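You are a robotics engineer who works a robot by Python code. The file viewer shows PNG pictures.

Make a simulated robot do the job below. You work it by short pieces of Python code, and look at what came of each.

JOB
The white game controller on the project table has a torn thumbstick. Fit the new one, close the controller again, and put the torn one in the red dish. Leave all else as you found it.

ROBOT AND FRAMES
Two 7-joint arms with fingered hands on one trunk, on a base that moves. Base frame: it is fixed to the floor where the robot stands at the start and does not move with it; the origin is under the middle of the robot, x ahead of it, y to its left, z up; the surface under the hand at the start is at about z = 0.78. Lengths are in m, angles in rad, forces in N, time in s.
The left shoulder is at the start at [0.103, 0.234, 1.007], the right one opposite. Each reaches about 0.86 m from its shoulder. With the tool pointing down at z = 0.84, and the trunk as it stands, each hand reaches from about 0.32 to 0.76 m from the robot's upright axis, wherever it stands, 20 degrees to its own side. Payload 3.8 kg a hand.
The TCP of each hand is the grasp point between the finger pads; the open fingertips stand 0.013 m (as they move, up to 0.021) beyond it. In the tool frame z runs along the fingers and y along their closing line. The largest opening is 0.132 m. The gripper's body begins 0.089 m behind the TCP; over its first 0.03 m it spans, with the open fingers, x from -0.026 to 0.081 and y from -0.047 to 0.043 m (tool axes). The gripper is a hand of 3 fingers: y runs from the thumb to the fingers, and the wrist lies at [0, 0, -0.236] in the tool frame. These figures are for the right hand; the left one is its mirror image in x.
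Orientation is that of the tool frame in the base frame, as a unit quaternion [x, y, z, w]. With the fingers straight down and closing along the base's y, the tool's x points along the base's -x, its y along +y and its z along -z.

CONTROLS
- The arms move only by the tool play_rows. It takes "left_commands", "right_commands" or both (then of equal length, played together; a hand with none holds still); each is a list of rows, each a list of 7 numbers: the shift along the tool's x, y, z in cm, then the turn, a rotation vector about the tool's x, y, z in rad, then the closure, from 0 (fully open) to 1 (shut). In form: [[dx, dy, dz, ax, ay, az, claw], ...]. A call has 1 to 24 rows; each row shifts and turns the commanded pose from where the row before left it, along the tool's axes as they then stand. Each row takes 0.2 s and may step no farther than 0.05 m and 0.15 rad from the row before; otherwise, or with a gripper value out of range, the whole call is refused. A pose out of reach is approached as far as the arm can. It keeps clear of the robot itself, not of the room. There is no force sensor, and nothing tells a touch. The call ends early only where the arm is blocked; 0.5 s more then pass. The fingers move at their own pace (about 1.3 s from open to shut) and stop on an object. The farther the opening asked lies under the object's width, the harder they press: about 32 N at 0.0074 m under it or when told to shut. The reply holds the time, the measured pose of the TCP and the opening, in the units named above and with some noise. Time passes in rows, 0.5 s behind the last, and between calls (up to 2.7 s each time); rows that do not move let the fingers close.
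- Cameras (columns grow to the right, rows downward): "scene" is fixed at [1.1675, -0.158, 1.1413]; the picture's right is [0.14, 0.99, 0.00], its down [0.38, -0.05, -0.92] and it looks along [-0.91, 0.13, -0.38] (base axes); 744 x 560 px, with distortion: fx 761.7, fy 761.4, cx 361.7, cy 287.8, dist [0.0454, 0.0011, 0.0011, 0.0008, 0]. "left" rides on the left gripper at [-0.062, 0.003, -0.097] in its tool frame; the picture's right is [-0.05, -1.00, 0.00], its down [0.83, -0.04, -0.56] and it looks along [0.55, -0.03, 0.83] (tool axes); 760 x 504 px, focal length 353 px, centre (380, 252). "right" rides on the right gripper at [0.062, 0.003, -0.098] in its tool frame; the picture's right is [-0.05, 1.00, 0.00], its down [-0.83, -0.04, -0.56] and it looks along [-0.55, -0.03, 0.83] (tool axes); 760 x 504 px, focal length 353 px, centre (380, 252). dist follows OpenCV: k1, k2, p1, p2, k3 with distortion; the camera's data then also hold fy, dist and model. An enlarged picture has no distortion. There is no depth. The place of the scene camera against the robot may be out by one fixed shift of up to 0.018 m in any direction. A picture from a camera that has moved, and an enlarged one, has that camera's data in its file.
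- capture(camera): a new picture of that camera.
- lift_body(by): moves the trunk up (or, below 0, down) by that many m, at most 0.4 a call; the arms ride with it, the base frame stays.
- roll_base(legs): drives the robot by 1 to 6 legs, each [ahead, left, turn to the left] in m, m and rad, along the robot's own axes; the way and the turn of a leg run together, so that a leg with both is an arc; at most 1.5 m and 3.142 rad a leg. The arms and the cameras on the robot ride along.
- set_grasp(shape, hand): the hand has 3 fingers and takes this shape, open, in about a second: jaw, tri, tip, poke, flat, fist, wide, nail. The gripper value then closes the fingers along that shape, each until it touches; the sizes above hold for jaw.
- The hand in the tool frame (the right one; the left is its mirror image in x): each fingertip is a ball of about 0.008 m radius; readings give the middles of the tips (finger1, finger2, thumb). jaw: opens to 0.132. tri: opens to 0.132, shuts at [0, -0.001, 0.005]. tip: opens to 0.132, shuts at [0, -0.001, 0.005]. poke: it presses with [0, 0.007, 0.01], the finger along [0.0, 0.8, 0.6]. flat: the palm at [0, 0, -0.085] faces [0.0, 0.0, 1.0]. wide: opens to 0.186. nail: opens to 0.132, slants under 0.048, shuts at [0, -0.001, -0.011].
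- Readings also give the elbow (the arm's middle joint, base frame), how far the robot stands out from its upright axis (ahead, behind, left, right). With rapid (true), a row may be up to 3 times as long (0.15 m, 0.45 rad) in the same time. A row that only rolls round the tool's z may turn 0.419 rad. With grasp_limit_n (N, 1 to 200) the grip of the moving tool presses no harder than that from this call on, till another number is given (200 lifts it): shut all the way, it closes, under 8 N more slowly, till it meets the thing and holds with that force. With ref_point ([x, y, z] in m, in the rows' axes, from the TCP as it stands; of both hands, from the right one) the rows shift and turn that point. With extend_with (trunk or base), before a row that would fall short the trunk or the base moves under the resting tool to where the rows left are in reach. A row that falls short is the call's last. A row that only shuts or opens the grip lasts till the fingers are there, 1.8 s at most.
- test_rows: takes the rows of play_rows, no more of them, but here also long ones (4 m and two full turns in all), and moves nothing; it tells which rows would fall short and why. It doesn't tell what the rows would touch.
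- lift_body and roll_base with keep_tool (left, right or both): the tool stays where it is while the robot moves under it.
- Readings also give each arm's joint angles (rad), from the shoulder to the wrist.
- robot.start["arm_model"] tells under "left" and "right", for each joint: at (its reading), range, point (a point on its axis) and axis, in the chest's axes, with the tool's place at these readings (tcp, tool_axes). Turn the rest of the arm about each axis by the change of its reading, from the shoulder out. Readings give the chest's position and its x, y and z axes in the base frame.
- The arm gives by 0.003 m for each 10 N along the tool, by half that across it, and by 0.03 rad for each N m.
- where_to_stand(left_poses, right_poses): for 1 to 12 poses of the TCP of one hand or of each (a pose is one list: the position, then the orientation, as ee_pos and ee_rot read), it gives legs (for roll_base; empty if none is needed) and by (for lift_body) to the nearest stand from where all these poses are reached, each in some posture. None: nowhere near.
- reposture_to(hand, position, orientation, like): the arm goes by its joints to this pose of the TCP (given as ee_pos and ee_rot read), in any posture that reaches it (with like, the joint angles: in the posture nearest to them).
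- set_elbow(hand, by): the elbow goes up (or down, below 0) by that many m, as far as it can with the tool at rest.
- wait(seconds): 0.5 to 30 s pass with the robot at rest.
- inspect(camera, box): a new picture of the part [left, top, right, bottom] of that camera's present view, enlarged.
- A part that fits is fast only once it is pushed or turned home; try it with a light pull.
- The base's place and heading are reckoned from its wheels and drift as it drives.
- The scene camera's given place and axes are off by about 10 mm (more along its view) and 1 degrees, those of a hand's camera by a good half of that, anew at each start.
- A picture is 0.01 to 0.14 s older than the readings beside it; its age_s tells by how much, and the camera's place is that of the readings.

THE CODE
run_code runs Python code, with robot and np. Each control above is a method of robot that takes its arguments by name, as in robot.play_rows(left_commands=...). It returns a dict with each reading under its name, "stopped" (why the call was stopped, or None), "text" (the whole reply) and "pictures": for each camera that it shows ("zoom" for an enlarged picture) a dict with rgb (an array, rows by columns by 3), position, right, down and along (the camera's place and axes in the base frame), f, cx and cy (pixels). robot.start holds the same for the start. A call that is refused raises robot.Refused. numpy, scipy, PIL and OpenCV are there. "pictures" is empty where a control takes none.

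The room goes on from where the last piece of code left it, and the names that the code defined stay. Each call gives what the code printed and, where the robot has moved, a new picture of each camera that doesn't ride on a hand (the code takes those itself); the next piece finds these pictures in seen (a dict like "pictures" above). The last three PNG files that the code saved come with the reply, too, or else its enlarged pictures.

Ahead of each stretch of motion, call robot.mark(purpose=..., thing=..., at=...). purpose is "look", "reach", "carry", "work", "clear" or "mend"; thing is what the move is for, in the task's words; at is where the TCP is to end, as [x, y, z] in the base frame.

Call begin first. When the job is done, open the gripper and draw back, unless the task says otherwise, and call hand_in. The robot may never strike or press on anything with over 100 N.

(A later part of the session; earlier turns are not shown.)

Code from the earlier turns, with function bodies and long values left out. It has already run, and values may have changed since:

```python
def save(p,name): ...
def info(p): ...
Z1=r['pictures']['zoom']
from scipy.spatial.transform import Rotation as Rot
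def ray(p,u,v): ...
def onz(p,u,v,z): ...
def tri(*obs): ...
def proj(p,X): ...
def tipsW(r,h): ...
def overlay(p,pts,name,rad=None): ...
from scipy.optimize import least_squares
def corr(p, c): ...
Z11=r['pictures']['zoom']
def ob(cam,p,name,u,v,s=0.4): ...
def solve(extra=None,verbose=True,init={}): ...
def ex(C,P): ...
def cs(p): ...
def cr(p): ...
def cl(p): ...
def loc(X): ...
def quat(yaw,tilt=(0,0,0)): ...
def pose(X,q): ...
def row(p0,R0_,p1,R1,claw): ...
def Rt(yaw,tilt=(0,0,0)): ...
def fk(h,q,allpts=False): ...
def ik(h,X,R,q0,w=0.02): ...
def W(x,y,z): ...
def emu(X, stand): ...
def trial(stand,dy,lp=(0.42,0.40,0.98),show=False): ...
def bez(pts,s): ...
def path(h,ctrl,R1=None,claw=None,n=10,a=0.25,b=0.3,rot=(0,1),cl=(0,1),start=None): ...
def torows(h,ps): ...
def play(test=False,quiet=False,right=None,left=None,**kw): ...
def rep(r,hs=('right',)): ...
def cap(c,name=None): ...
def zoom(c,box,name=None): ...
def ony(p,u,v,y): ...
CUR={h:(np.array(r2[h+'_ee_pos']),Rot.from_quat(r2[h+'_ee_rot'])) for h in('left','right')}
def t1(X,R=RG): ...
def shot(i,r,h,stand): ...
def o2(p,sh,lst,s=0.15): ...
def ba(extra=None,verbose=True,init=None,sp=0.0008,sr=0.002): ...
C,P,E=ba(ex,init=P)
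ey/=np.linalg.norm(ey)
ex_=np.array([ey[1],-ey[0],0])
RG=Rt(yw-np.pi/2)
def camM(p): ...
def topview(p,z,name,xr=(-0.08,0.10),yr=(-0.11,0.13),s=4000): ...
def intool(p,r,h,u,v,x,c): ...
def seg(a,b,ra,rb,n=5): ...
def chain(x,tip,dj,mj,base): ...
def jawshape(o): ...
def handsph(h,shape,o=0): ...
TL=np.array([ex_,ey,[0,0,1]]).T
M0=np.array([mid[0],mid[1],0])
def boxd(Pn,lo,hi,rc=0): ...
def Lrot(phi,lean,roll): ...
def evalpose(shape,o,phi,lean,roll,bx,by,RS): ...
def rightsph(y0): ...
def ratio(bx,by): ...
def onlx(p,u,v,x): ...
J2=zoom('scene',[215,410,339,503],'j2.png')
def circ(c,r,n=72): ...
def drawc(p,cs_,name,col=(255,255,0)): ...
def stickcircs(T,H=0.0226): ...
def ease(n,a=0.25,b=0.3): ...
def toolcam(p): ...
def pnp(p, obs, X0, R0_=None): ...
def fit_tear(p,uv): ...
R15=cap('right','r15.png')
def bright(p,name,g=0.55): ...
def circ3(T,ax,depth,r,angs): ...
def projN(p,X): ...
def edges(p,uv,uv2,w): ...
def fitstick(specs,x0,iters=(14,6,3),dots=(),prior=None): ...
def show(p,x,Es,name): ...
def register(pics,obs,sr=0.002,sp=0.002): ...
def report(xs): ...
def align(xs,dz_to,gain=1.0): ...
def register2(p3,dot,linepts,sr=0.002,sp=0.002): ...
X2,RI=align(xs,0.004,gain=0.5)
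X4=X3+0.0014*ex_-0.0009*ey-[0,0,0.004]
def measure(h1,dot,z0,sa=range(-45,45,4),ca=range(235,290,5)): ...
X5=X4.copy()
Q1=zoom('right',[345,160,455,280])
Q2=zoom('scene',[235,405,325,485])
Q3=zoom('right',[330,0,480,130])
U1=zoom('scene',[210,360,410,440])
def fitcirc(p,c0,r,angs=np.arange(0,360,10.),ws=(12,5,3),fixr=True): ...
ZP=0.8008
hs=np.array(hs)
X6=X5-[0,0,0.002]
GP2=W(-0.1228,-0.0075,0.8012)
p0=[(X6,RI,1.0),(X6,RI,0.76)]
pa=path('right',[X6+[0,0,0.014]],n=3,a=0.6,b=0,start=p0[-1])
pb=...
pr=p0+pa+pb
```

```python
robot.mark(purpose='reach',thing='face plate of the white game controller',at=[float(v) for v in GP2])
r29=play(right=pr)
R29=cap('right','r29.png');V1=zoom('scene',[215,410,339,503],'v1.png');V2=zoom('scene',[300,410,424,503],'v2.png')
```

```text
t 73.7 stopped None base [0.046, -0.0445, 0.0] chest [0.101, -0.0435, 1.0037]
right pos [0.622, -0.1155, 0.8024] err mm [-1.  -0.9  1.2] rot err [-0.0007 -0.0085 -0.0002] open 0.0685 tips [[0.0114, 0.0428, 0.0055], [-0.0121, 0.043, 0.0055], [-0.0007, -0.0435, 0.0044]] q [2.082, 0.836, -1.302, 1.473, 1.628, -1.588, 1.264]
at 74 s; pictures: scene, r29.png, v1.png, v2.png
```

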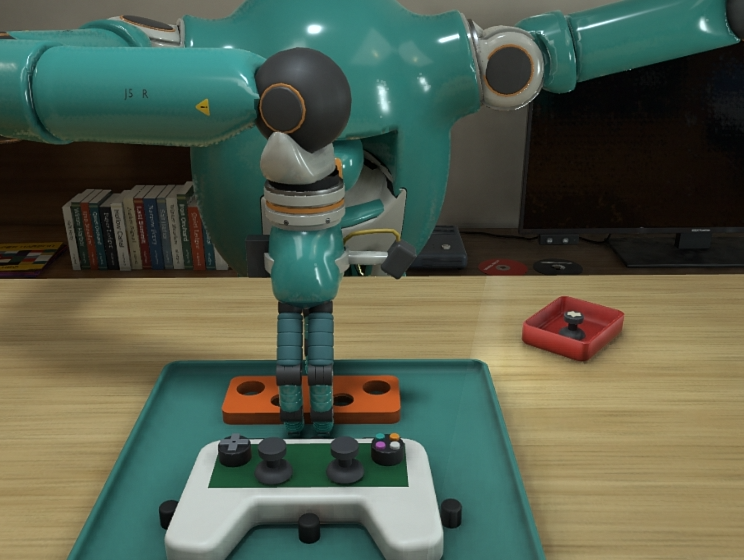

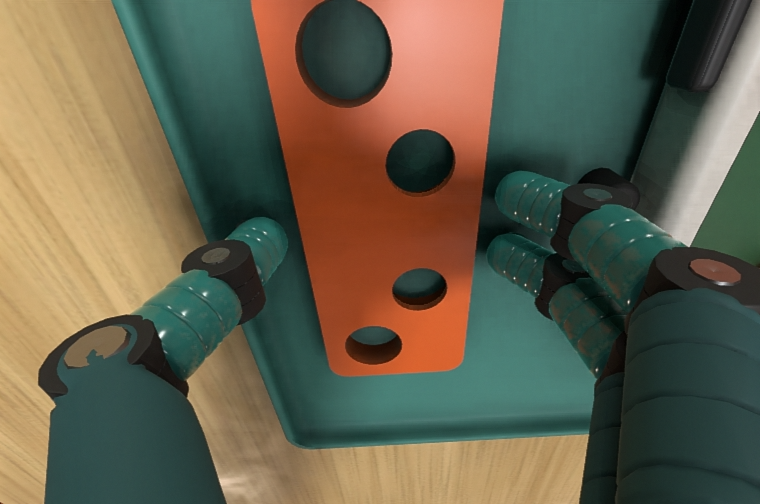

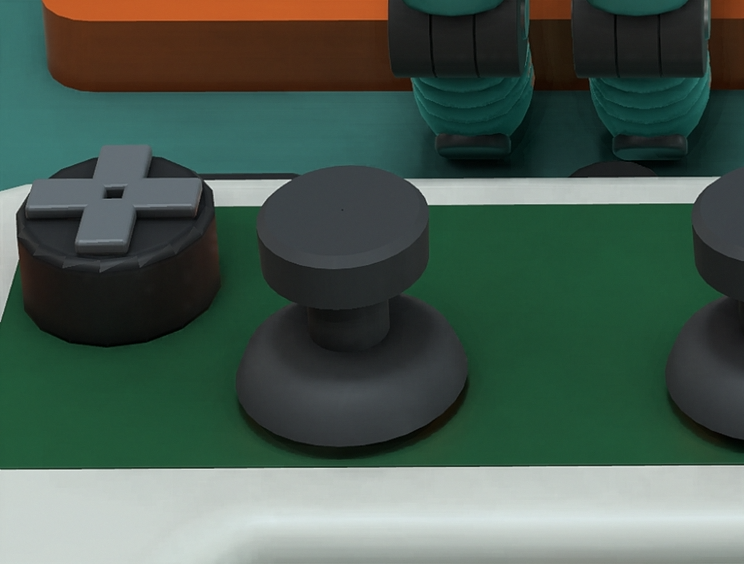

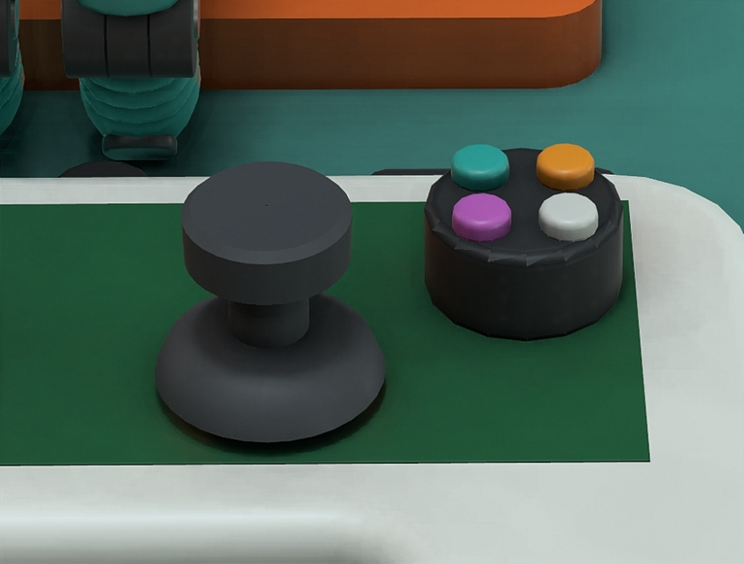

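```python
GP3=GP2-[0,0,0.0013]
robot.mark(purpose='reach',thing='face plate of the white game controller',at=[float(v) for v in GP3])
r30=play(right=[(GP3,RG,0.5),(GP3,RG,0.53),(GP3,RG,1.0)],grasp_limit_n=18)
R30=cap('right','r30.png');V3=zoom('scene',[210,360,410,440],'v3.png')
NEW=onz(cs(V1),342,210,0.8357);GOOD=onz(cs(V2),267,205,0.8357);DP=onz(cs(V1),114,192,P['dpad'][2]);BT=np.mean([onz(cs(V2),u,v,P['teal'][2]) for u,v in[(480,159),(566,158),(482,210),(568,209)]],0)
print(loc(NEW),loc(GOOD),loc(DP),loc(BT),np.linalg.norm(GOOD-NEW))
BT0=np.mean([P[n] for n in('teal','orange','magenta','white')],0);print(loc(P['dpad']),loc(BT0))
up=np.array([0,0,1.])
for p,T in[(V1,NEW),(V2,GOOD)]:
    x,Eg,e=fitstick([(cs(p),.022,.013,range(-85,86,6)),(cs(p),.001,.0095,list(range(95,125,6))+list(range(240,270,6))),(cs(p),0,.0085,range(150,215,6)),(cs(p),.0065,.0095,range(-70,71,10))],np.r_[T,0,0],prior=lambda x:np.array([(x[2]-0.8357)/2e-5]));print(loc(x[:3]),np.degrees(x[3:]),e)
```

```text
t 74.7 stopped None base [0.046, -0.0445, 0.0] chest [0.1008, -0.0434, 1.0039]
right pos [0.6224, -0.1152, 0.8015] err mm [-0.6 -0.6  1.6] rot err [ 0.0008 -0.0072  0.0011] open 0.0538 tips [[0.0118, 0.0365, 0.0052], [-0.0123, 0.0359, 0.0052], [-0.0003, -0.034, 0.0028]] q [2.08, 0.834, -1.302, 1.468, 1.627, -1.587, 1.258]
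[ 0.0005 -0.0257  0.8357] [-0.0001  0.0226  0.8357] [-0.0186 -0.055   0.8249] [-0.019   0.0516  0.8254] 0.048260254320632606
[-0.0189 -0.0533  0.8249] [-0.0191  0.0531  0.8254]
[ 0.0004 -0.0257  0.8357] [-0.4727  0.3813] 0.46140911467523593
[-0.0002  0.0225  0.8357] [-0.8082  0.1042] 0.5006016550530017
at 75 s; pictures: scene, r30.png, v3.png
```

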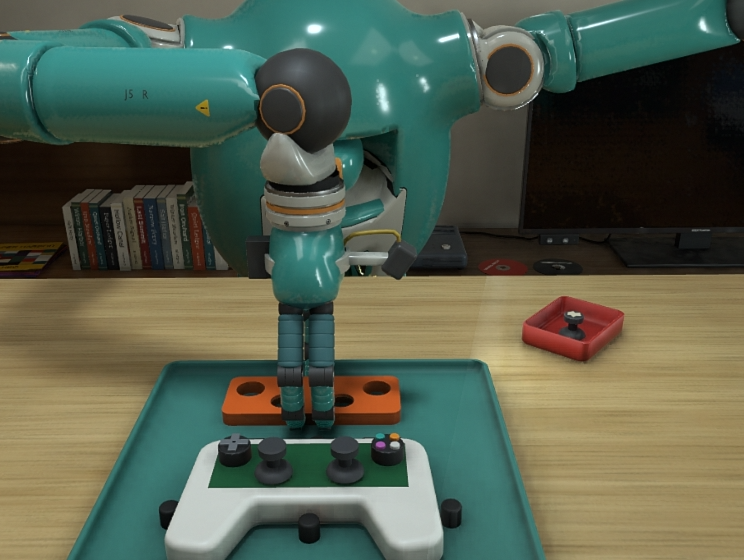

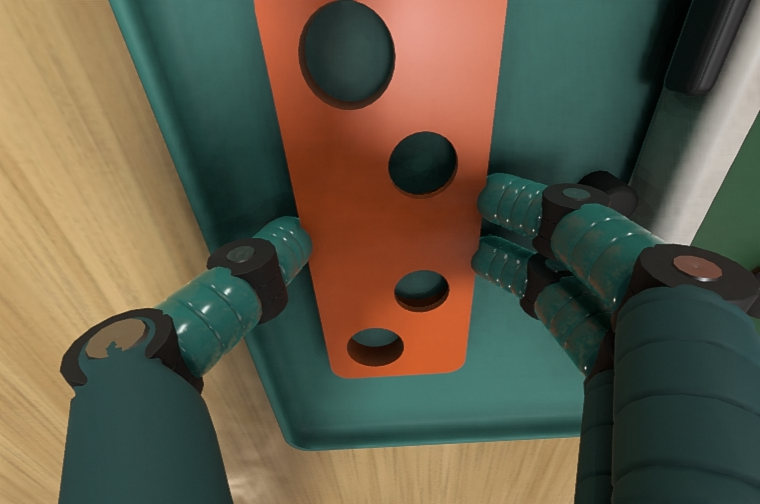

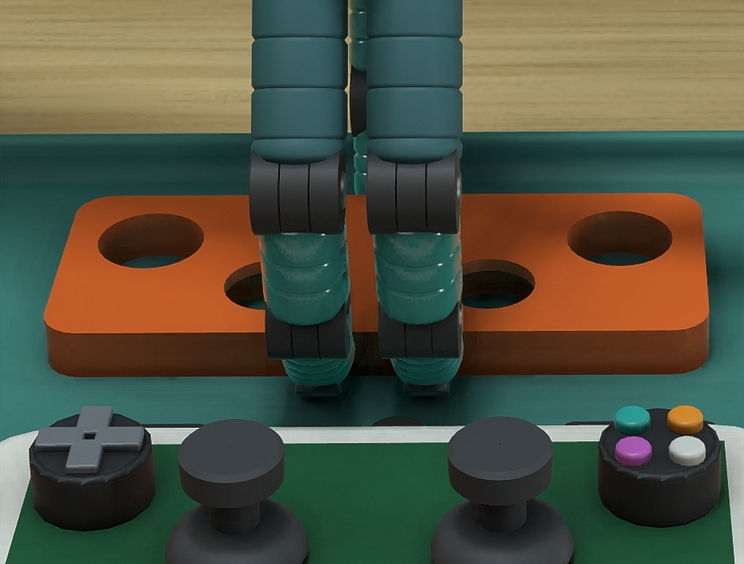

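```python
def lineedge(p,a,b,w=5,n=25):
    t=np.linspace(0,1,n)[:,None];uv=np.array(a)*(1-t)+np.array(b)*t;d=(np.array(b)-a)/np.linalg.norm(np.array(b)-a)
    return edges(p,uv,uv+d,w)[0]
def slope(lst,z):
    L=np.array([loc(onz(cs(p),u,v,z)) for p,a,b in lst for u,v in lineedge(p,a,b)]);k=np.polyfit(L[:,1],L[:,0],1);return np.degrees(k[0]),k[1]
print('board first',slope([(J2,(10,462),(735,462))],0.8115),'board now',slope([(V1,(10,468),(735,465)),(V2,(10,465),(640,462))],0.8115))
print('plate first',slope([(Z1,(20,409),(735,407)),(Z11,(10,406),(480,404))],0.823),'plate now',slope([(V3,(100,333),(255,332)),(V3,(470,331),(670,330))],0.799))
YC=slope([(V1,(10,468),(735,465)),(V2,(10,465),(640,462))],0.8115)[0]
YP=slope([(V3,(100,333),(255,332)),(V3,(470,331),(670,330))],0.799)[0]
RP=Rot.from_euler('z',-np.radians(YC-YP))*RG
MC=(NEW+GOOD)/2
HP=MC-0.0095*ex_+0.0006*ey;HP[2]=0.854
pa=path('right',[GP3+[0,0,0.015]],n=3,a=0.7,b=0)
pb=path('right',[GP3+[0,0,0.06],GP3+[0.01,0,0.085],HP+[-0.03,0,0.025],HP+[0,0,0.018],HP],RP,n=15,a=0.0,b=0.45,start=pa[-1])
pr=pa+pb
for X,R,c in pr: print(np.round(loc(X)*1000,1),end=' ')
play(test=True,right=pr)
```

```text
board first (np.float64(-0.004607066113390947), np.float64(0.01349681421957799)) board now (np.float64(-0.36729103190058143), np.float64(0.014249261994601853))
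plate first (np.float64(-0.1711292833184332), np.float64(0.01897821937931652)) plate now (np.float64(-0.17745201970139732), np.float64(-0.09434921071442182))
[-122.8   -7.5  802.2] [-122.8   -7.5  807.6] [-122.8   -7.5  814.9] [-122.3   -7.4  828.3] [-119.9   -7.3  841.4] [-114.4   -7.   853.5] [-105.    -6.6  863. ] [-93.3  -6.1 869.2] [-80.4  -5.6 872.8] [-67.1  -5.  874.4] [-53.8  -4.4 874.5] [-40.9  -3.6 873.3] [-30.1  -2.9 871.1] [-21.2  -2.2 868. ] [-14.7  -1.6 864.2] [-10.9  -1.2 860. ] [ -9.5  -1.  856.2] [ -9.3  -1.  854. ] right_commands 18 max step 1.34 0.0
every row is in reach
right fingertips at the last pose, as now bent (base frame): [[0.772, -0.121, 0.848], [0.768, -0.145, 0.848], [0.701, -0.122, 0.85]]
at 75 s; pictures: scene
```

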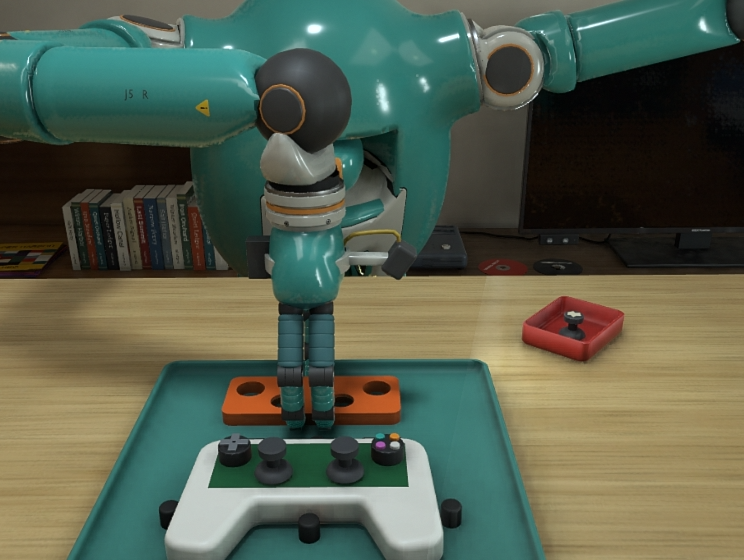

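```python
robot.mark(purpose='carry',thing='face plate of the white game controller',at=[float(HP[0]),float(HP[1]),0.824])
r31=play(right=pr)
R31=cap('right','r31.png');Y1=zoom('right',[290,0,470,210],'y1.png');Y2=zoom('right',[320,255,490,390],'y2.png');Y3=zoom('scene',[190,375,430,510],'y3.png')
```

```text
t 78.7 stopped None base [0.046, -0.0445, 0.0] chest [0.101, -0.0434, 1.0039]
right pos [0.735, -0.1264, 0.8524] err mm [-1.  -0.1 -1.6] rot err [-0.0028  0.0002 -0.0036] open 0.0536 tips [[0.0122, 0.035, 0.0052], [-0.0126, 0.0348, 0.0046], [-0.0003, -0.034, 0.0028]] q [2.22, 0.524, -1.278, 0.593, 1.585, -1.7, 0.721]
at 79 s; pictures: scene, y1.png, y2.png, y3.png
```

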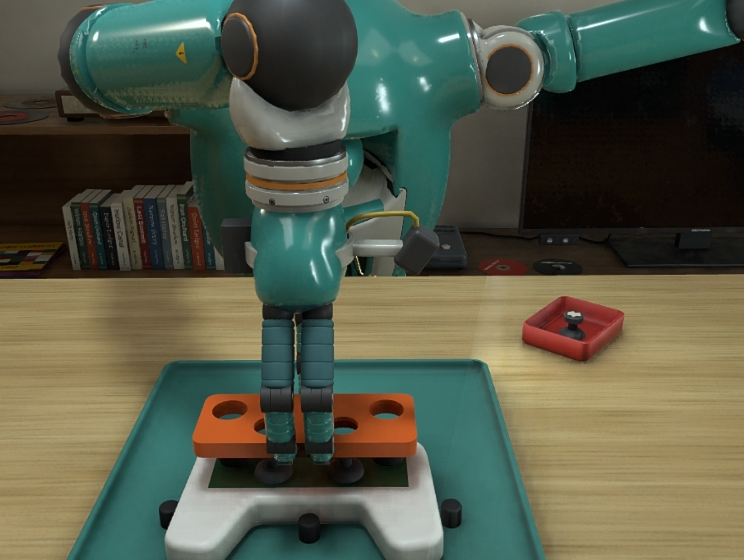

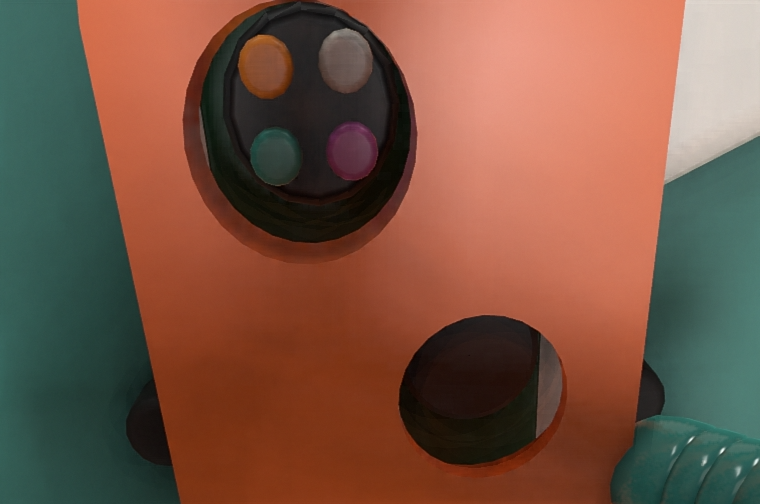

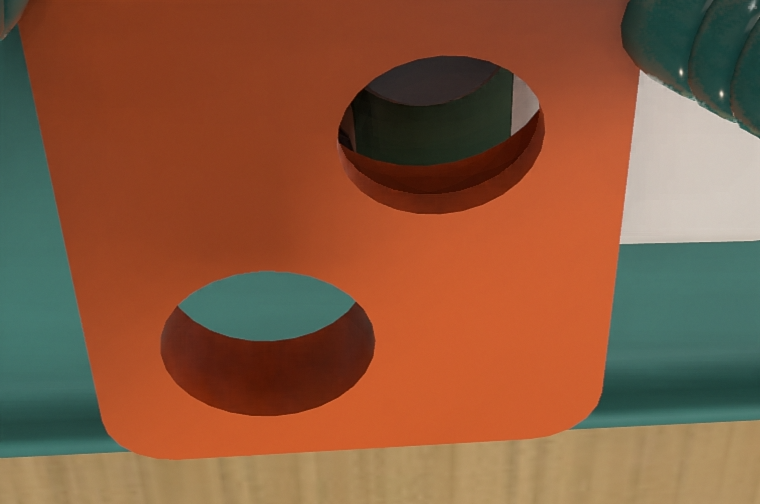

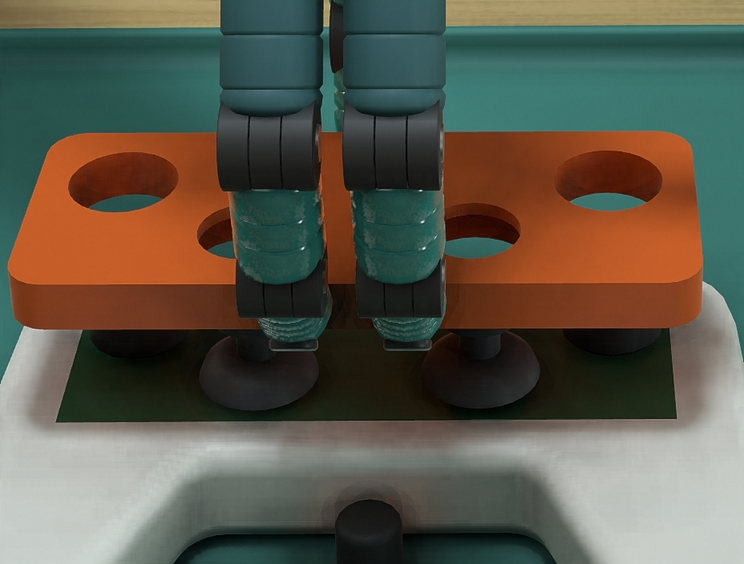

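```python
BTN={n:onz(cs(V2),u,v,P['teal'][2]) for n,u,v in[('teal',480,159),('orange',566,158),('magenta',482,210),('white',568,209)]}
BLn=(-np.radians(0.367),0.01425)
def register3(pts,lines,sr=0.002,sp=0.002):
    def f(x):
        res=[(projN(corr(cr(p),x),[X])[0]-uv)/1.0 for p,X,uv in pts]
        for p,u,v in lines:
            l=loc(onz(corr(cr(p),x),u,v,0.8115));res.append([(l[0]-np.polyval(BLn,l[1]))/0.0001])
        return np.concatenate(res+[(x[:3]-[-0.002,0.002,-0.0005])/sr,(x[3:]-[-0.0005,0,0.0015])/sp])
    s=least_squares(f,np.zeros(6),x_scale=0.001);print('reg',s.x,np.round(s.fun[:-6],1));return s.x
def pcirc(cx,cy,r,angs): a=np.radians(np.array(angs,float));return np.c_[cx+r*np.cos(a),cy+r*np.sin(a),0*a],np.c_[cx+r*np.cos(a+.02),cy+r*np.sin(a+.02),0*a]
def pline(a,b,n=10):
    t=np.linspace(0,1,n)[:,None];A=np.array(a)*(1-t)+np.array(b)*t;return A,A+(np.array(b)-a)*0.01
def fitplate(specs,x0,iters=(14,8,4,3)):
    x=np.array(x0,float);Tf=lambda x,A:M0+(Rot.from_rotvec(x[3:]).apply(A)+x[:3])@TL.T
    for w in iters:
        Eg=[edges(p,projN(p,Tf(x,A)),projN(p,Tf(x,B)),w) for p,(A,B) in specs]
        f=lambda x:np.concatenate([((projN(p,Tf(x,A))-e)*n).sum(1) for (p,(A,B)),(e,n) in zip(specs,Eg)])
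        s=least_squares(f,x,x_scale=[.001]*3+[.01]*3,loss='soft_l1');x=s.x
    k=0;o=[]
    for p,(A,B) in specs: o.append(round(float(np.median(np.abs(s.fun[k:k+len(A)]))),2));k+=len(A)
    print('plate',x[:3],'deg',np.degrees(x[3:]),'off mm',np.round((x[:3]-loc(MC))*1000,2),o);return x,Eg
def platefit(cx_,z0,Y1,Y2,Y3,scene_holes=True):
    a=corr(cr(Y1),cx_);b=corr(cr(Y2),cx_);s=cs(Y3)
    specs=[(a,pcirc(-.019,.053,.012,range(140,400,12))),(a,pcirc(0,.024,.01025,range(0,360,15))),(b,pcirc(0,-.024,.01025,range(0,360,15))),(b,pcirc(-.019,-.053,.012,range(0,360,15))),
       (a,pline([.019,.058,0],[.019,.03,0])),(b,pline([.019,-.03,0],[.019,-.06,0])),(a,pline([-.039,.058,0],[-.039,.012,0])),(b,pline([-.039,-.025,0],[-.039,-.06,0])),
       (s,pcirc(-.019,.053,.012,range(0,360,15))),(s,pcirc(-.019,-.053,.012,range(0,360,15))),(s,pline([.019,.028,0],[.019,.06,0])),(s,pline([.019,-.028,0],[.019,-.06,0])),(s,pline([-.039,.028,0],[-.039,.06,0])),(s,pline([-.039,-.035,0],[-.039,-.06,0]))]
    c=loc(onz(a,483,397,z0));return fitplate(specs,[c[0],c[1]-.024,z0,0,0,0])
cx_=register3([(Y1,BTN[n],uv) for n,uv in[('orange',(266,65)),('white',(346,59)),('teal',(276,155)),('magenta',(352,150))]],[(Y1,540.5,350),(Y1,537,420),(Y2,512,90),(Y2,511,125)])
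xp,Eg=platefit(cx_,0.851,Y1,Y2,Y3)
```

```text
reg [-0.0019  0.0013 -0.001  -0.0005 -0.0016  0.0018] [-1.6 -1.   1.1  0.4 -0.3  0.7  2.1 -0.1  1.   0.6 -0.7  0.1]
plate [ 0.0003 -0.0025  0.8502] deg [0.0023 0.8111 0.1435] off mm [ 0.11 -0.95 14.49] [0.76, 0.38, 0.26, 0.75, 0.26, 0.26, 0.01, 0.75, 0.26, 1.37, 0.25, 0.76, 0.25, 0.76]
at 79 s; pictures: none, as the robot has not moved
```

```python
def palign(xp,ztop,gain=1.0,yawt=0.4):
    dR=Rot.from_rotvec(TL@((np.array([0,0,np.radians(yawt)])-xp[3:])*gain));p,R=CUR['right']
    c=M0+TL@xp[:3];tgt=MC.copy();tgt[2]=ztop
    return tgt+dR.apply(p-c),dR*R
X7,RP=palign(xp,0.8405);print(loc(X7))
robot.mark(purpose='work',thing='face plate of the white game controller',at=[float(X7[0]),float(X7[1]),0.825])
r32=play(right=path('right',[X7+[0,0,0.008],X7],RP,n=5,a=0.2,b=0.5,rot=(0,0.6)))
Y1=zoom('right',[290,0,470,210]);Y2=zoom('right',[320,255,490,390]);Y3=zoom('scene',[190,375,430,510],'y3.png');bright(Y1,'y1.png',.7);bright(Y2,'y2.png',.7)
```

```text
[-0.0095 -0.      0.8442]
t 80.0 stopped None base [0.046, -0.0445, 0.0] chest [0.101, -0.0434, 1.0039]
right pos [0.7333, -0.1263, 0.8423] err mm [-2.7 -0.9 -1.9] rot err [-0.0012  0.0057  0.0004] open 0.0536 tips [[0.0122, 0.035, 0.0052], [-0.0126, 0.0348, 0.0046], [-0.0003, -0.034, 0.0028]] q [2.197, 0.541, -1.274, 0.648, 1.576, -1.679, 0.742]
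at 80 s; pictures: scene, y3.png, y1.png, y2.png
```

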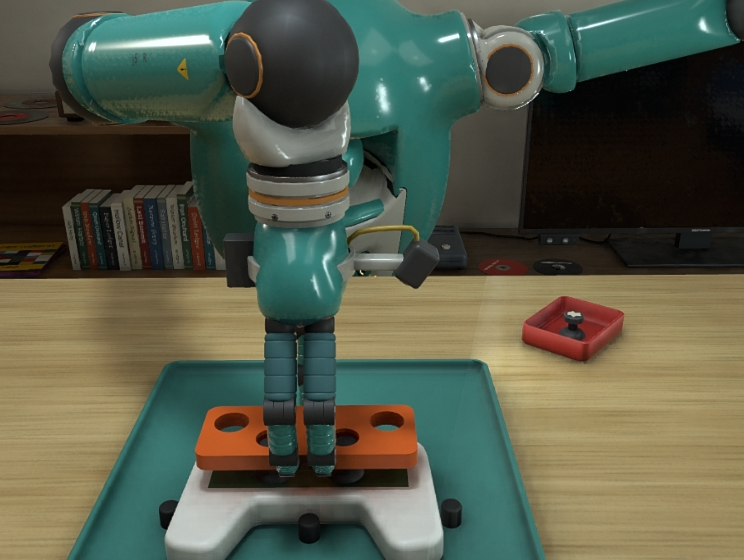

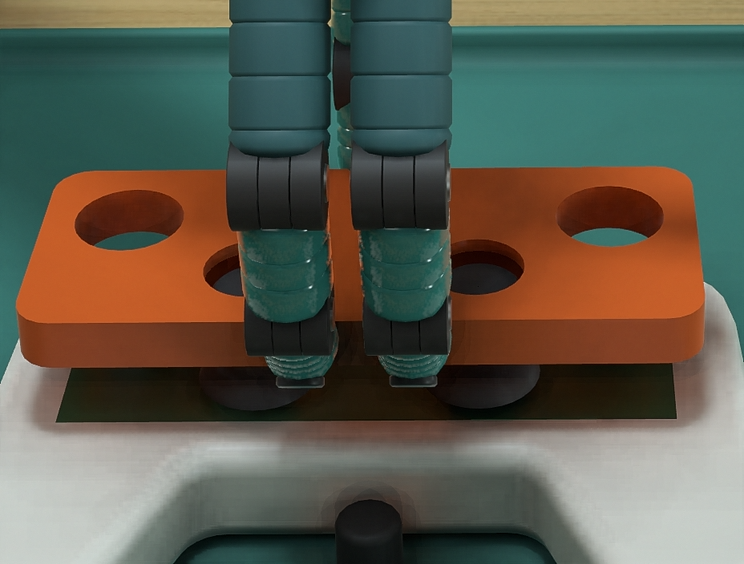

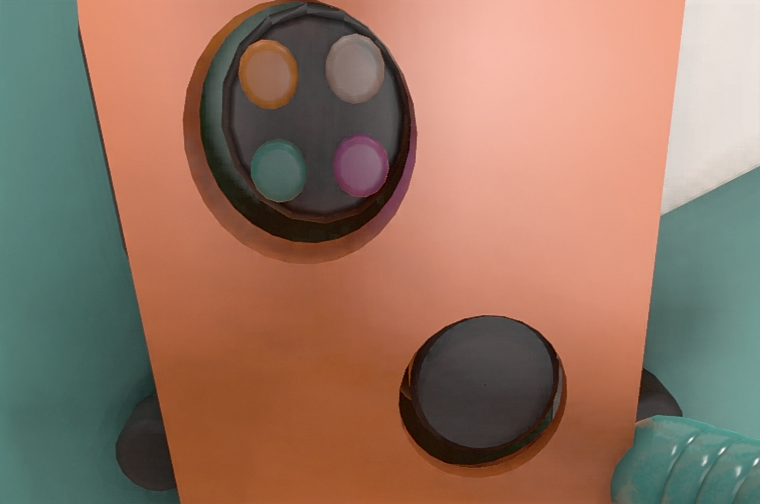

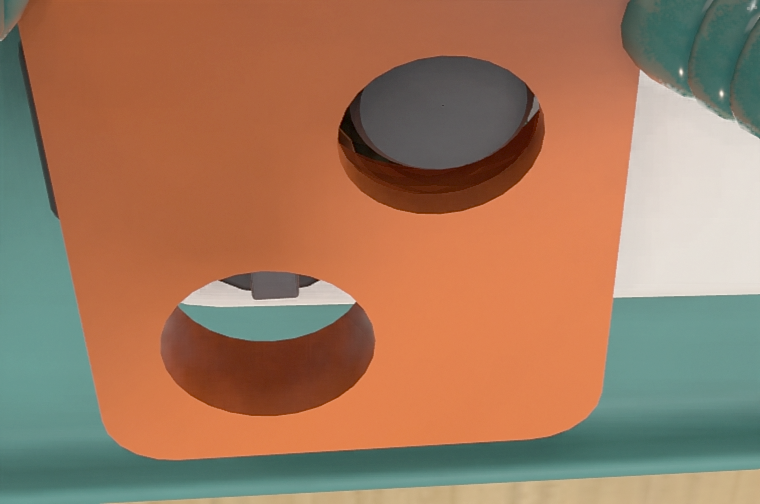

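```python
cx_=register3([(Y1,BTN[n],uv) for n,uv in[('orange',(268,73)),('white',(355,67)),('teal',(278,170)),('magenta',(361,165))]]+[(Y1,GOOD,(485,384)),(Y2,NEW,(443,105))],[])
xp,Eg=platefit(cx_,0.8405,Y1,Y2,Y3)
```

```text
reg [-0.0025  0.0017  0.0012  0.0003 -0.0008  0.0015] [-1.2 -0.9  1.3  0.9  0.2  0.4  1.7 -0.2 -2.1 -0.9  0.1  0.5]
plate [-0.0005 -0.0019  0.8404] deg [-0.0364  0.2756  0.5951] off mm [-0.74 -0.34  4.68] [0.53, 0.23, 0.27, 0.75, 0.51, 0.25, 0.73, 0.25, 0.26, 0.99, 0.52, 0.25, 0.25, 0.63]
at 80 s; pictures: none, as the robot has not moved
```

```python
X8,RP=palign(xp,0.8262,gain=0.6);X8=X8-0.0001*ex_
pr=[(X8+[0,0,0.0135],RP,1.0)];pr+=path('right',[X8],None,n=7,a=0.4,b=0.3,start=pr[0])
r33=play(right=pr)
Y1=zoom('right',[290,0,470,210]);Y2=zoom('right',[320,255,490,390]);Y3=zoom('scene',[190,385,430,520],'y3.png');bright(Y1,'y1.png',.7);bright(Y2,'y2.png',.7)
```

```text
t 81.9 stopped None base [0.046, -0.0445, 0.0] chest [0.1031, -0.0428, 0.9965]
right pos [0.7363, -0.1267, 0.8296] err mm [-0.4 -1.6 -0.4] rot err [ 0.0011 -0.      0.0025] open 0.0536 tips [[0.0122, 0.035, 0.0052], [-0.0126, 0.0348, 0.0046], [-0.0003, -0.034, 0.0028]] q [2.225, 0.562, -1.381, 0.681, 1.663, -1.628, 0.759]
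at 82 s; pictures: scene, y3.png, y1.png, y2.png
```

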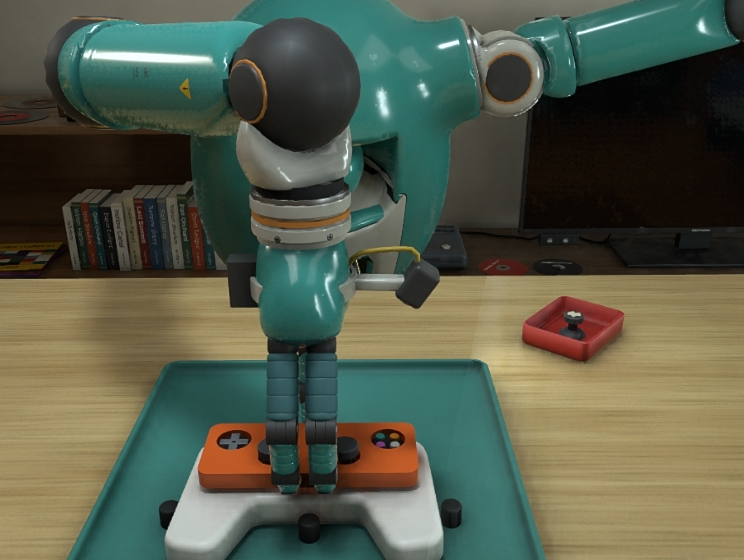

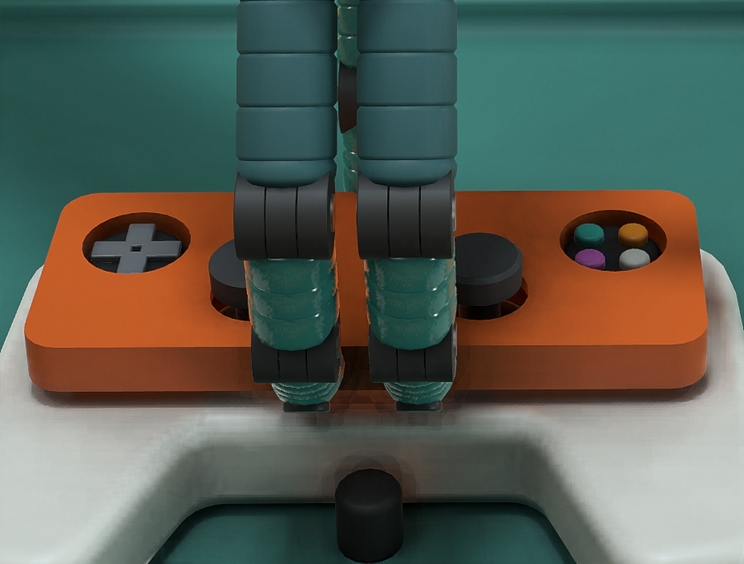

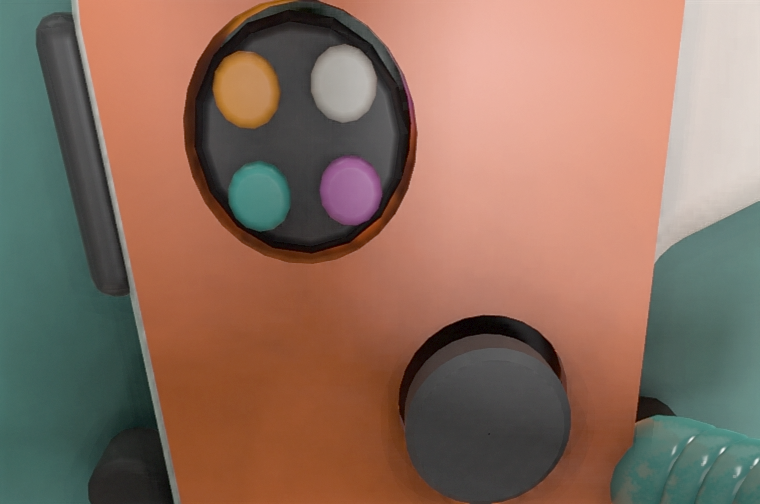

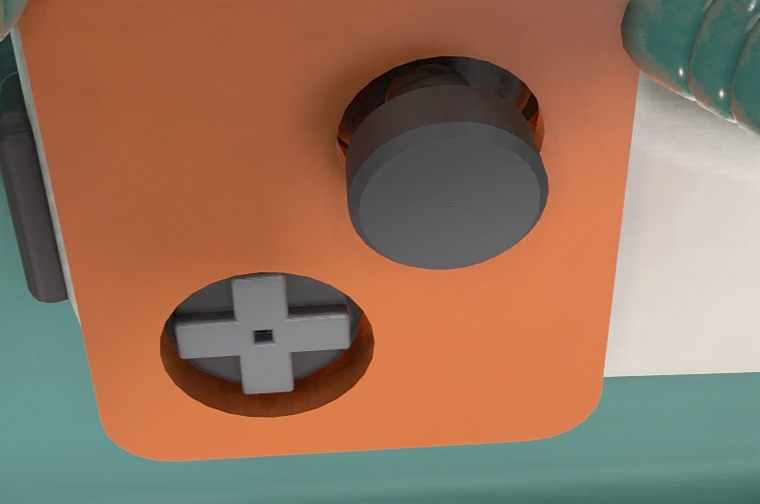

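```python
def platefit2(cx_,x0,Y1,Y2,Y3):
    a=corr(cr(Y1),cx_);b=corr(cr(Y2),cx_);s=cs(Y3)
    specs=[(a,pcirc(-.019,.053,.012,range(140,400,12))),(a,pcirc(0,.024,.01025,range(50,150,10))),(b,pcirc(0,-.024,.01025,range(20,170,12))),(b,pcirc(-.019,-.053,.012,range(0,360,15))),
       (a,pline([.019,.058,0],[.019,.04,0])),(b,pline([.019,-.03,0],[.019,-.06,0])),(a,pline([-.039,.058,0],[-.039,.012,0])),(b,pline([-.039,-.025,0],[-.039,-.06,0])),
       (s,pcirc(-.019,.053,.012,range(0,360,15))),(s,pcirc(-.019,-.053,.012,range(0,360,15))),(s,pline([.019,.028,0],[.019,.06,0])),(s,pline([.019,-.028,0],[.019,-.06,0])),(s,pline([-.039,.038,0],[-.039,.06,0])),(s,pline([-.039,-.04,0],[-.039,-.06,0]))]
    return fitplate(specs,x0,iters=(7,5,3))
cx_=register3([(Y1,BTN[n],uv) for n,uv in[('orange',(246,89)),('white',(344,82)),('teal',(259,197)),('magenta',(351,191))]]+[(Y1,GOOD,(489,434)),(Y2,NEW,(450,206.5)),(Y2,DP,(263,336))],[])
c=loc(onz(corr(cr(Y1),cx_),483,397,0.8268))
xp,Eg=platefit2(cx_,[c[0],c[1]-.024,0.8268,0,0,0.007],Y1,Y2,Y3)
```

```text
reg [-0.0052 -0.0004  0.0011  0.0004 -0.0014  0.0019] [-1.7 -0.7  1.4  1.4 -0.4  0.5  2.3  0.  -0.6 -1.8 -0.  -1.5 -1.   2.2]
plate [ 0.0005 -0.0011  0.8269] deg [-0.1791 -0.1764  0.4693] off mm [ 0.32  0.46 -8.83] [1.05, 0.17, 0.22, 0.74, 0.07, 0.04, 0.37, 0.38, 0.21, 1.11, 0.13, 0.17, 0.26, 0.71]
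at 82 s; pictures: none, as the robot has not moved
```

```python
X9=X8-0.0002*ex_-0.0003*ey-[0,0,0.0039+0.0065]
robot.mark(purpose='work',thing='face plate of the white game controller',at=[float(X9[0]),float(X9[1]),0.825])
r34=play(right=path('right',[X9],None,n=7,a=0.3,b=0.3),grasp_limit_n=22)
Y1=zoom('right',[290,0,470,210]);Y2=zoom('right',[320,255,490,390]);Y3=zoom('scene',[190,385,430,520],'y3.png');bright(Y1,'y1.png',.7);bright(Y2,'y2.png',.7)
```

```text
t 83.4 stopped None base [0.046, -0.0445, 0.0] chest [0.1017, -0.0433, 0.9977]
right pos [0.7357, -0.1256, 0.8244] err mm [-0.8 -0.2  4.8] rot err [ 0.0004 -0.0085  0.0025] open 0.0529 tips [[0.0122, 0.035, 0.0052], [-0.0126, 0.0348, 0.0046], [-0.0001, -0.0337, 0.0041]] q [2.215, 0.571, -1.377, 0.703, 1.656, -1.616, 0.771]
at 83 s; pictures: scene, y3.png, y1.png, y2.png
```

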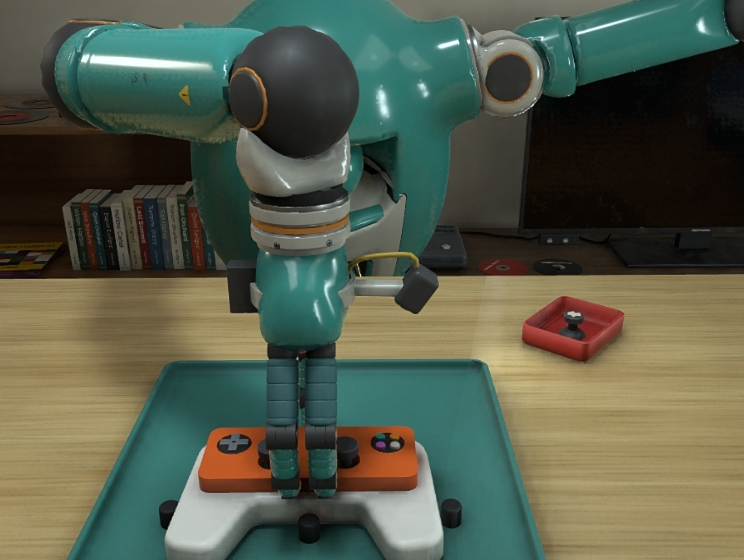

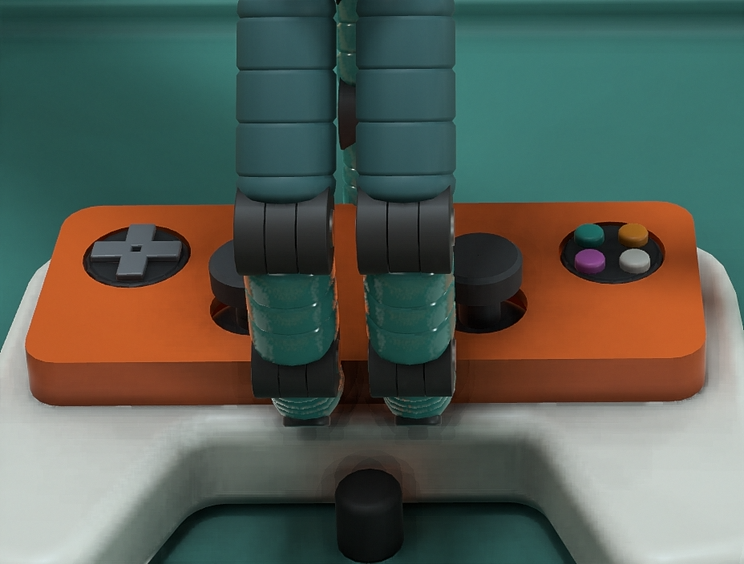

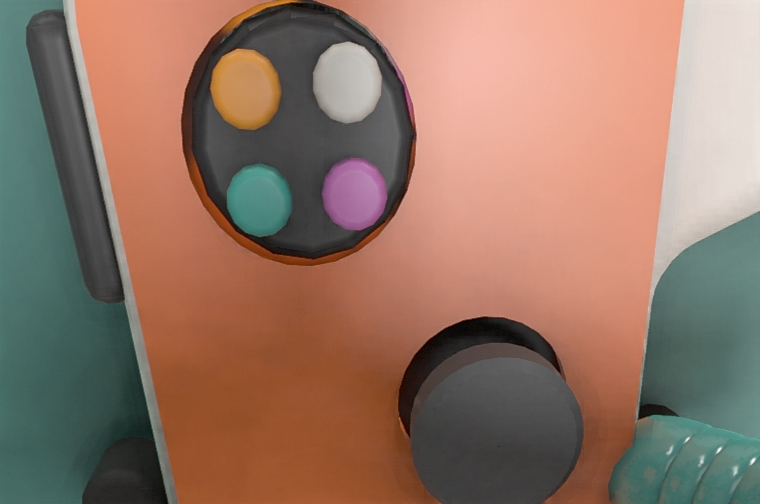

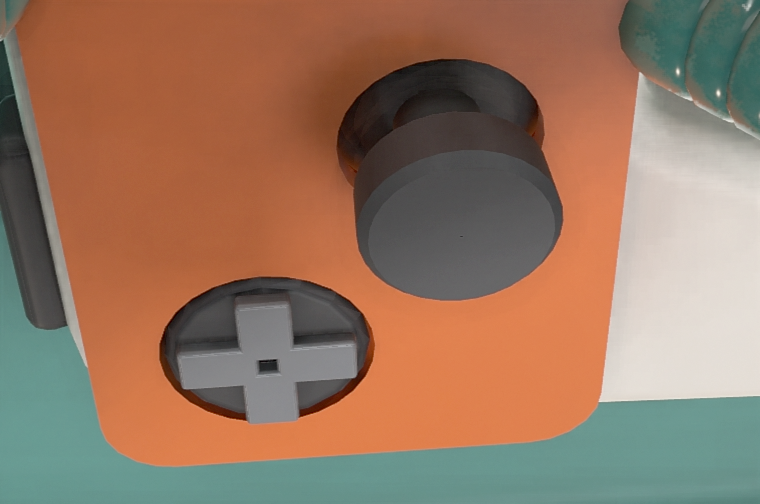

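```python
cx_=register3([(Y1,BTN[n],uv) for n,uv in[('orange',(245,89)),('white',(348,82)),('teal',(258,201)),('magenta',(355,195))]]+[(Y1,GOOD,(499,446)),(Y2,NEW,(461,236.5)),(Y2,DP,(268,366))],[])
c=loc(onz(corr(cr(Y1),cx_),482,399,0.823))
xp,Eg=platefit2(cx_,[c[0],c[1]-.024,0.823,0,0,0.007],Y1,Y2,Y3)
Y4=zoom('scene',[150,410,470,560],'y4.png')
XA=X9.copy();XA[2]=0.8295
robot.mark(purpose='work',thing='face plate of the white game controller',at=[float(v) for v in XA])
r35=play(right=path('right',[XA],None,n=5,a=0.3,b=0.4))
Y5=zoom('scene',[150,410,470,560],'y5.png');Y6=zoom('right',[320,255,490,390]);bright(Y6,'y6.png',.7)
```

```text
reg [-0.0043 -0.0007  0.0014 -0.0012 -0.0014  0.002 ] [-1.6 -0.8  1.   0.9  0.4  0.9  2.   0.  -1.1 -1.1  0.7 -1.4 -1.6  1.7]
plate [ 0.0001 -0.0014  0.823 ] deg [-0.0415  0.1866  0.4965] off mm [ -0.12   0.17 -12.67] [1.12, 0.03, 0.02, 0.74, 0.01, 0.01, 0.25, 0.25, 0.26, 1.25, 0.24, 0.27, 0.25, 0.26]
t 84.8 stopped None base [0.046, -0.0445, 0.0] chest [0.1042, -0.0418, 0.9975]
right pos [0.735, -0.1267, 0.8279] err mm [-1.5 -1.3 -1.6] rot err [-0.0015  0.003   0.0025] open 0.0529 tips [[0.0122, 0.035, 0.0052], [-0.0126, 0.0348, 0.0046], [-0.0001, -0.0337, 0.0041]] q [2.22, 0.567, -1.374, 0.693, 1.658, -1.63, 0.764]
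at 85 s; pictures: scene, y4.png, y5.png, y6.png
```

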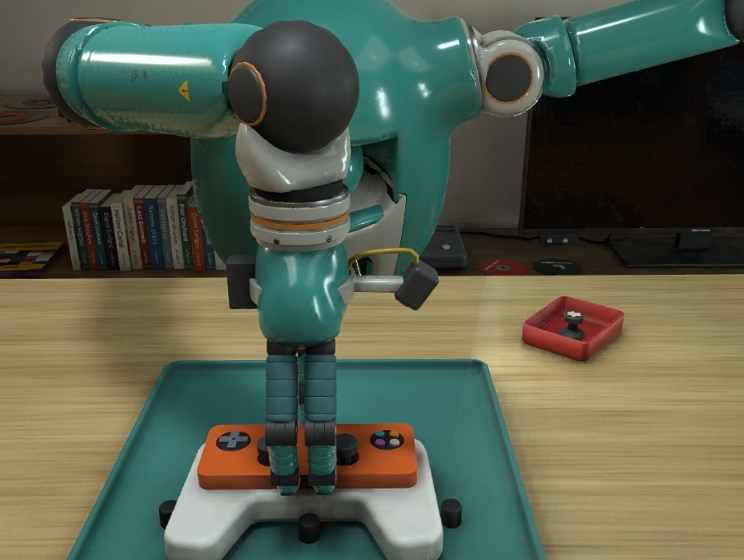

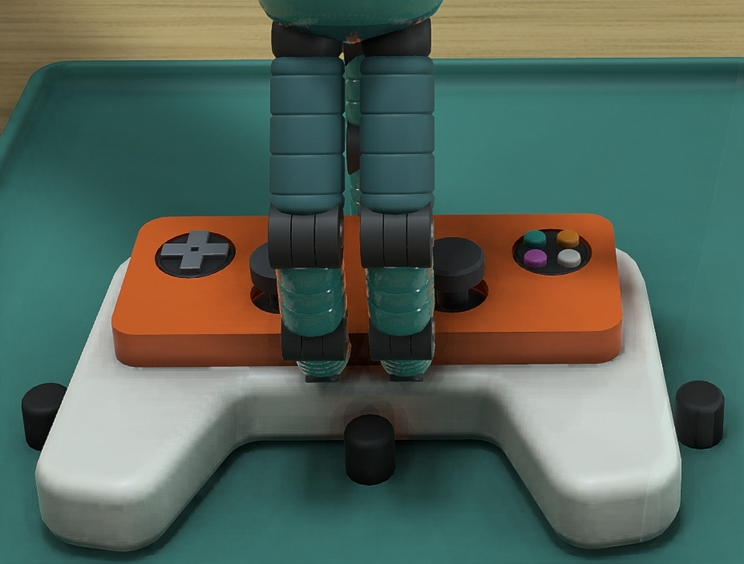

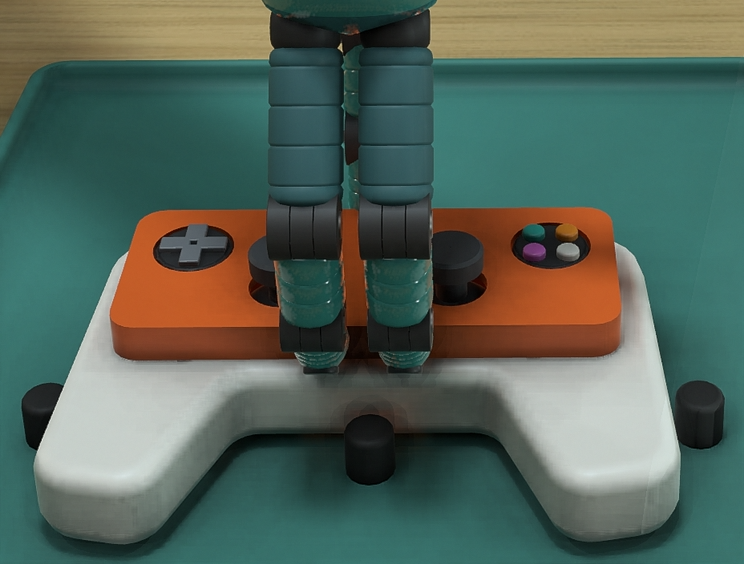

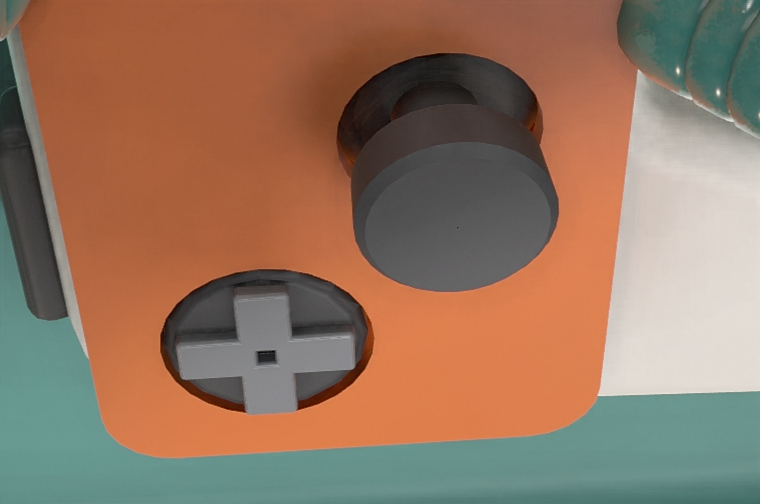

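```python
XB=XA+0.0018*ey;XB[2]=0.8242
robot.mark(purpose='carry',thing='white game controller',at=[float(v) for v in XB])
r36=play(right=path('right',[XA+0.0018*ey,XB],None,n=4,a=0.3,b=0.5))
END=np.array([0.56,-0.24,0.97])
p0=[(XB,RP,0.42)]
pa=path('right',[XB+[0,0,0.03]],n=4,a=0.6,b=0,start=p0[-1])
pb=path('right',[XB+[-0.005,0,0.075],[0.66,-0.17,0.95],END],None,0.0,n=12,a=0.15,b=0.4,cl=(0.1,0.9),start=pa[-1])
pr=p0+pa+pb
play(test=True,right=pr)
robot.mark(purpose='clear',thing='white game controller',at=[float(v) for v in END])
r37=play(right=pr)
Z_1=zoom('scene',[140,380,480,560],'e1.png');Z_2=zoom('scene',[215,410,339,503],'e2.png');Z_3=zoom('scene',[505,280,645,380],'e3.png')
```

```text
t 85.6 stopped None base [0.046, -0.0445, 0.0] chest [0.104, -0.0419, 0.9976]
right pos [0.7358, -0.1234, 0.8262] err mm [-0.9  0.2  2. ] rot err [-0.0002  0.0015  0.0025] open 0.0529 tips [[0.0122, 0.035, 0.0052], [-0.0126, 0.0348, 0.0046], [-0.0001, -0.0337, 0.0041]] q [2.217, 0.562, -1.372, 0.691, 1.655, -1.625, 0.768]
right_commands 17 max step 2.8 0.0
every row is in reach
right fingertips at the last pose, as now bent (base frame): [[0.595, -0.235, 0.964], [0.591, -0.258, 0.964], [0.525, -0.236, 0.964]]
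t 90.3 stopped None base [0.046, -0.0445, 0.0] chest [0.1024, -0.0424, 0.9981]
right pos [0.5598, -0.2417, 0.969] err mm [-0.2 -1.7 -1. ] rot err [-0.0005 -0.0013  0.0025] open 0.1316 tips [[0.0124, 0.0743, 0.0052], [-0.0122, 0.0737, 0.0058], [-0.0004, -0.0748, 0.0048]] q [2.32, 1.262, -1.197, 1.709, 1.908, -1.857, 1.187]
at 90 s; pictures: scene, e1.png, e2.png, e3.png
```

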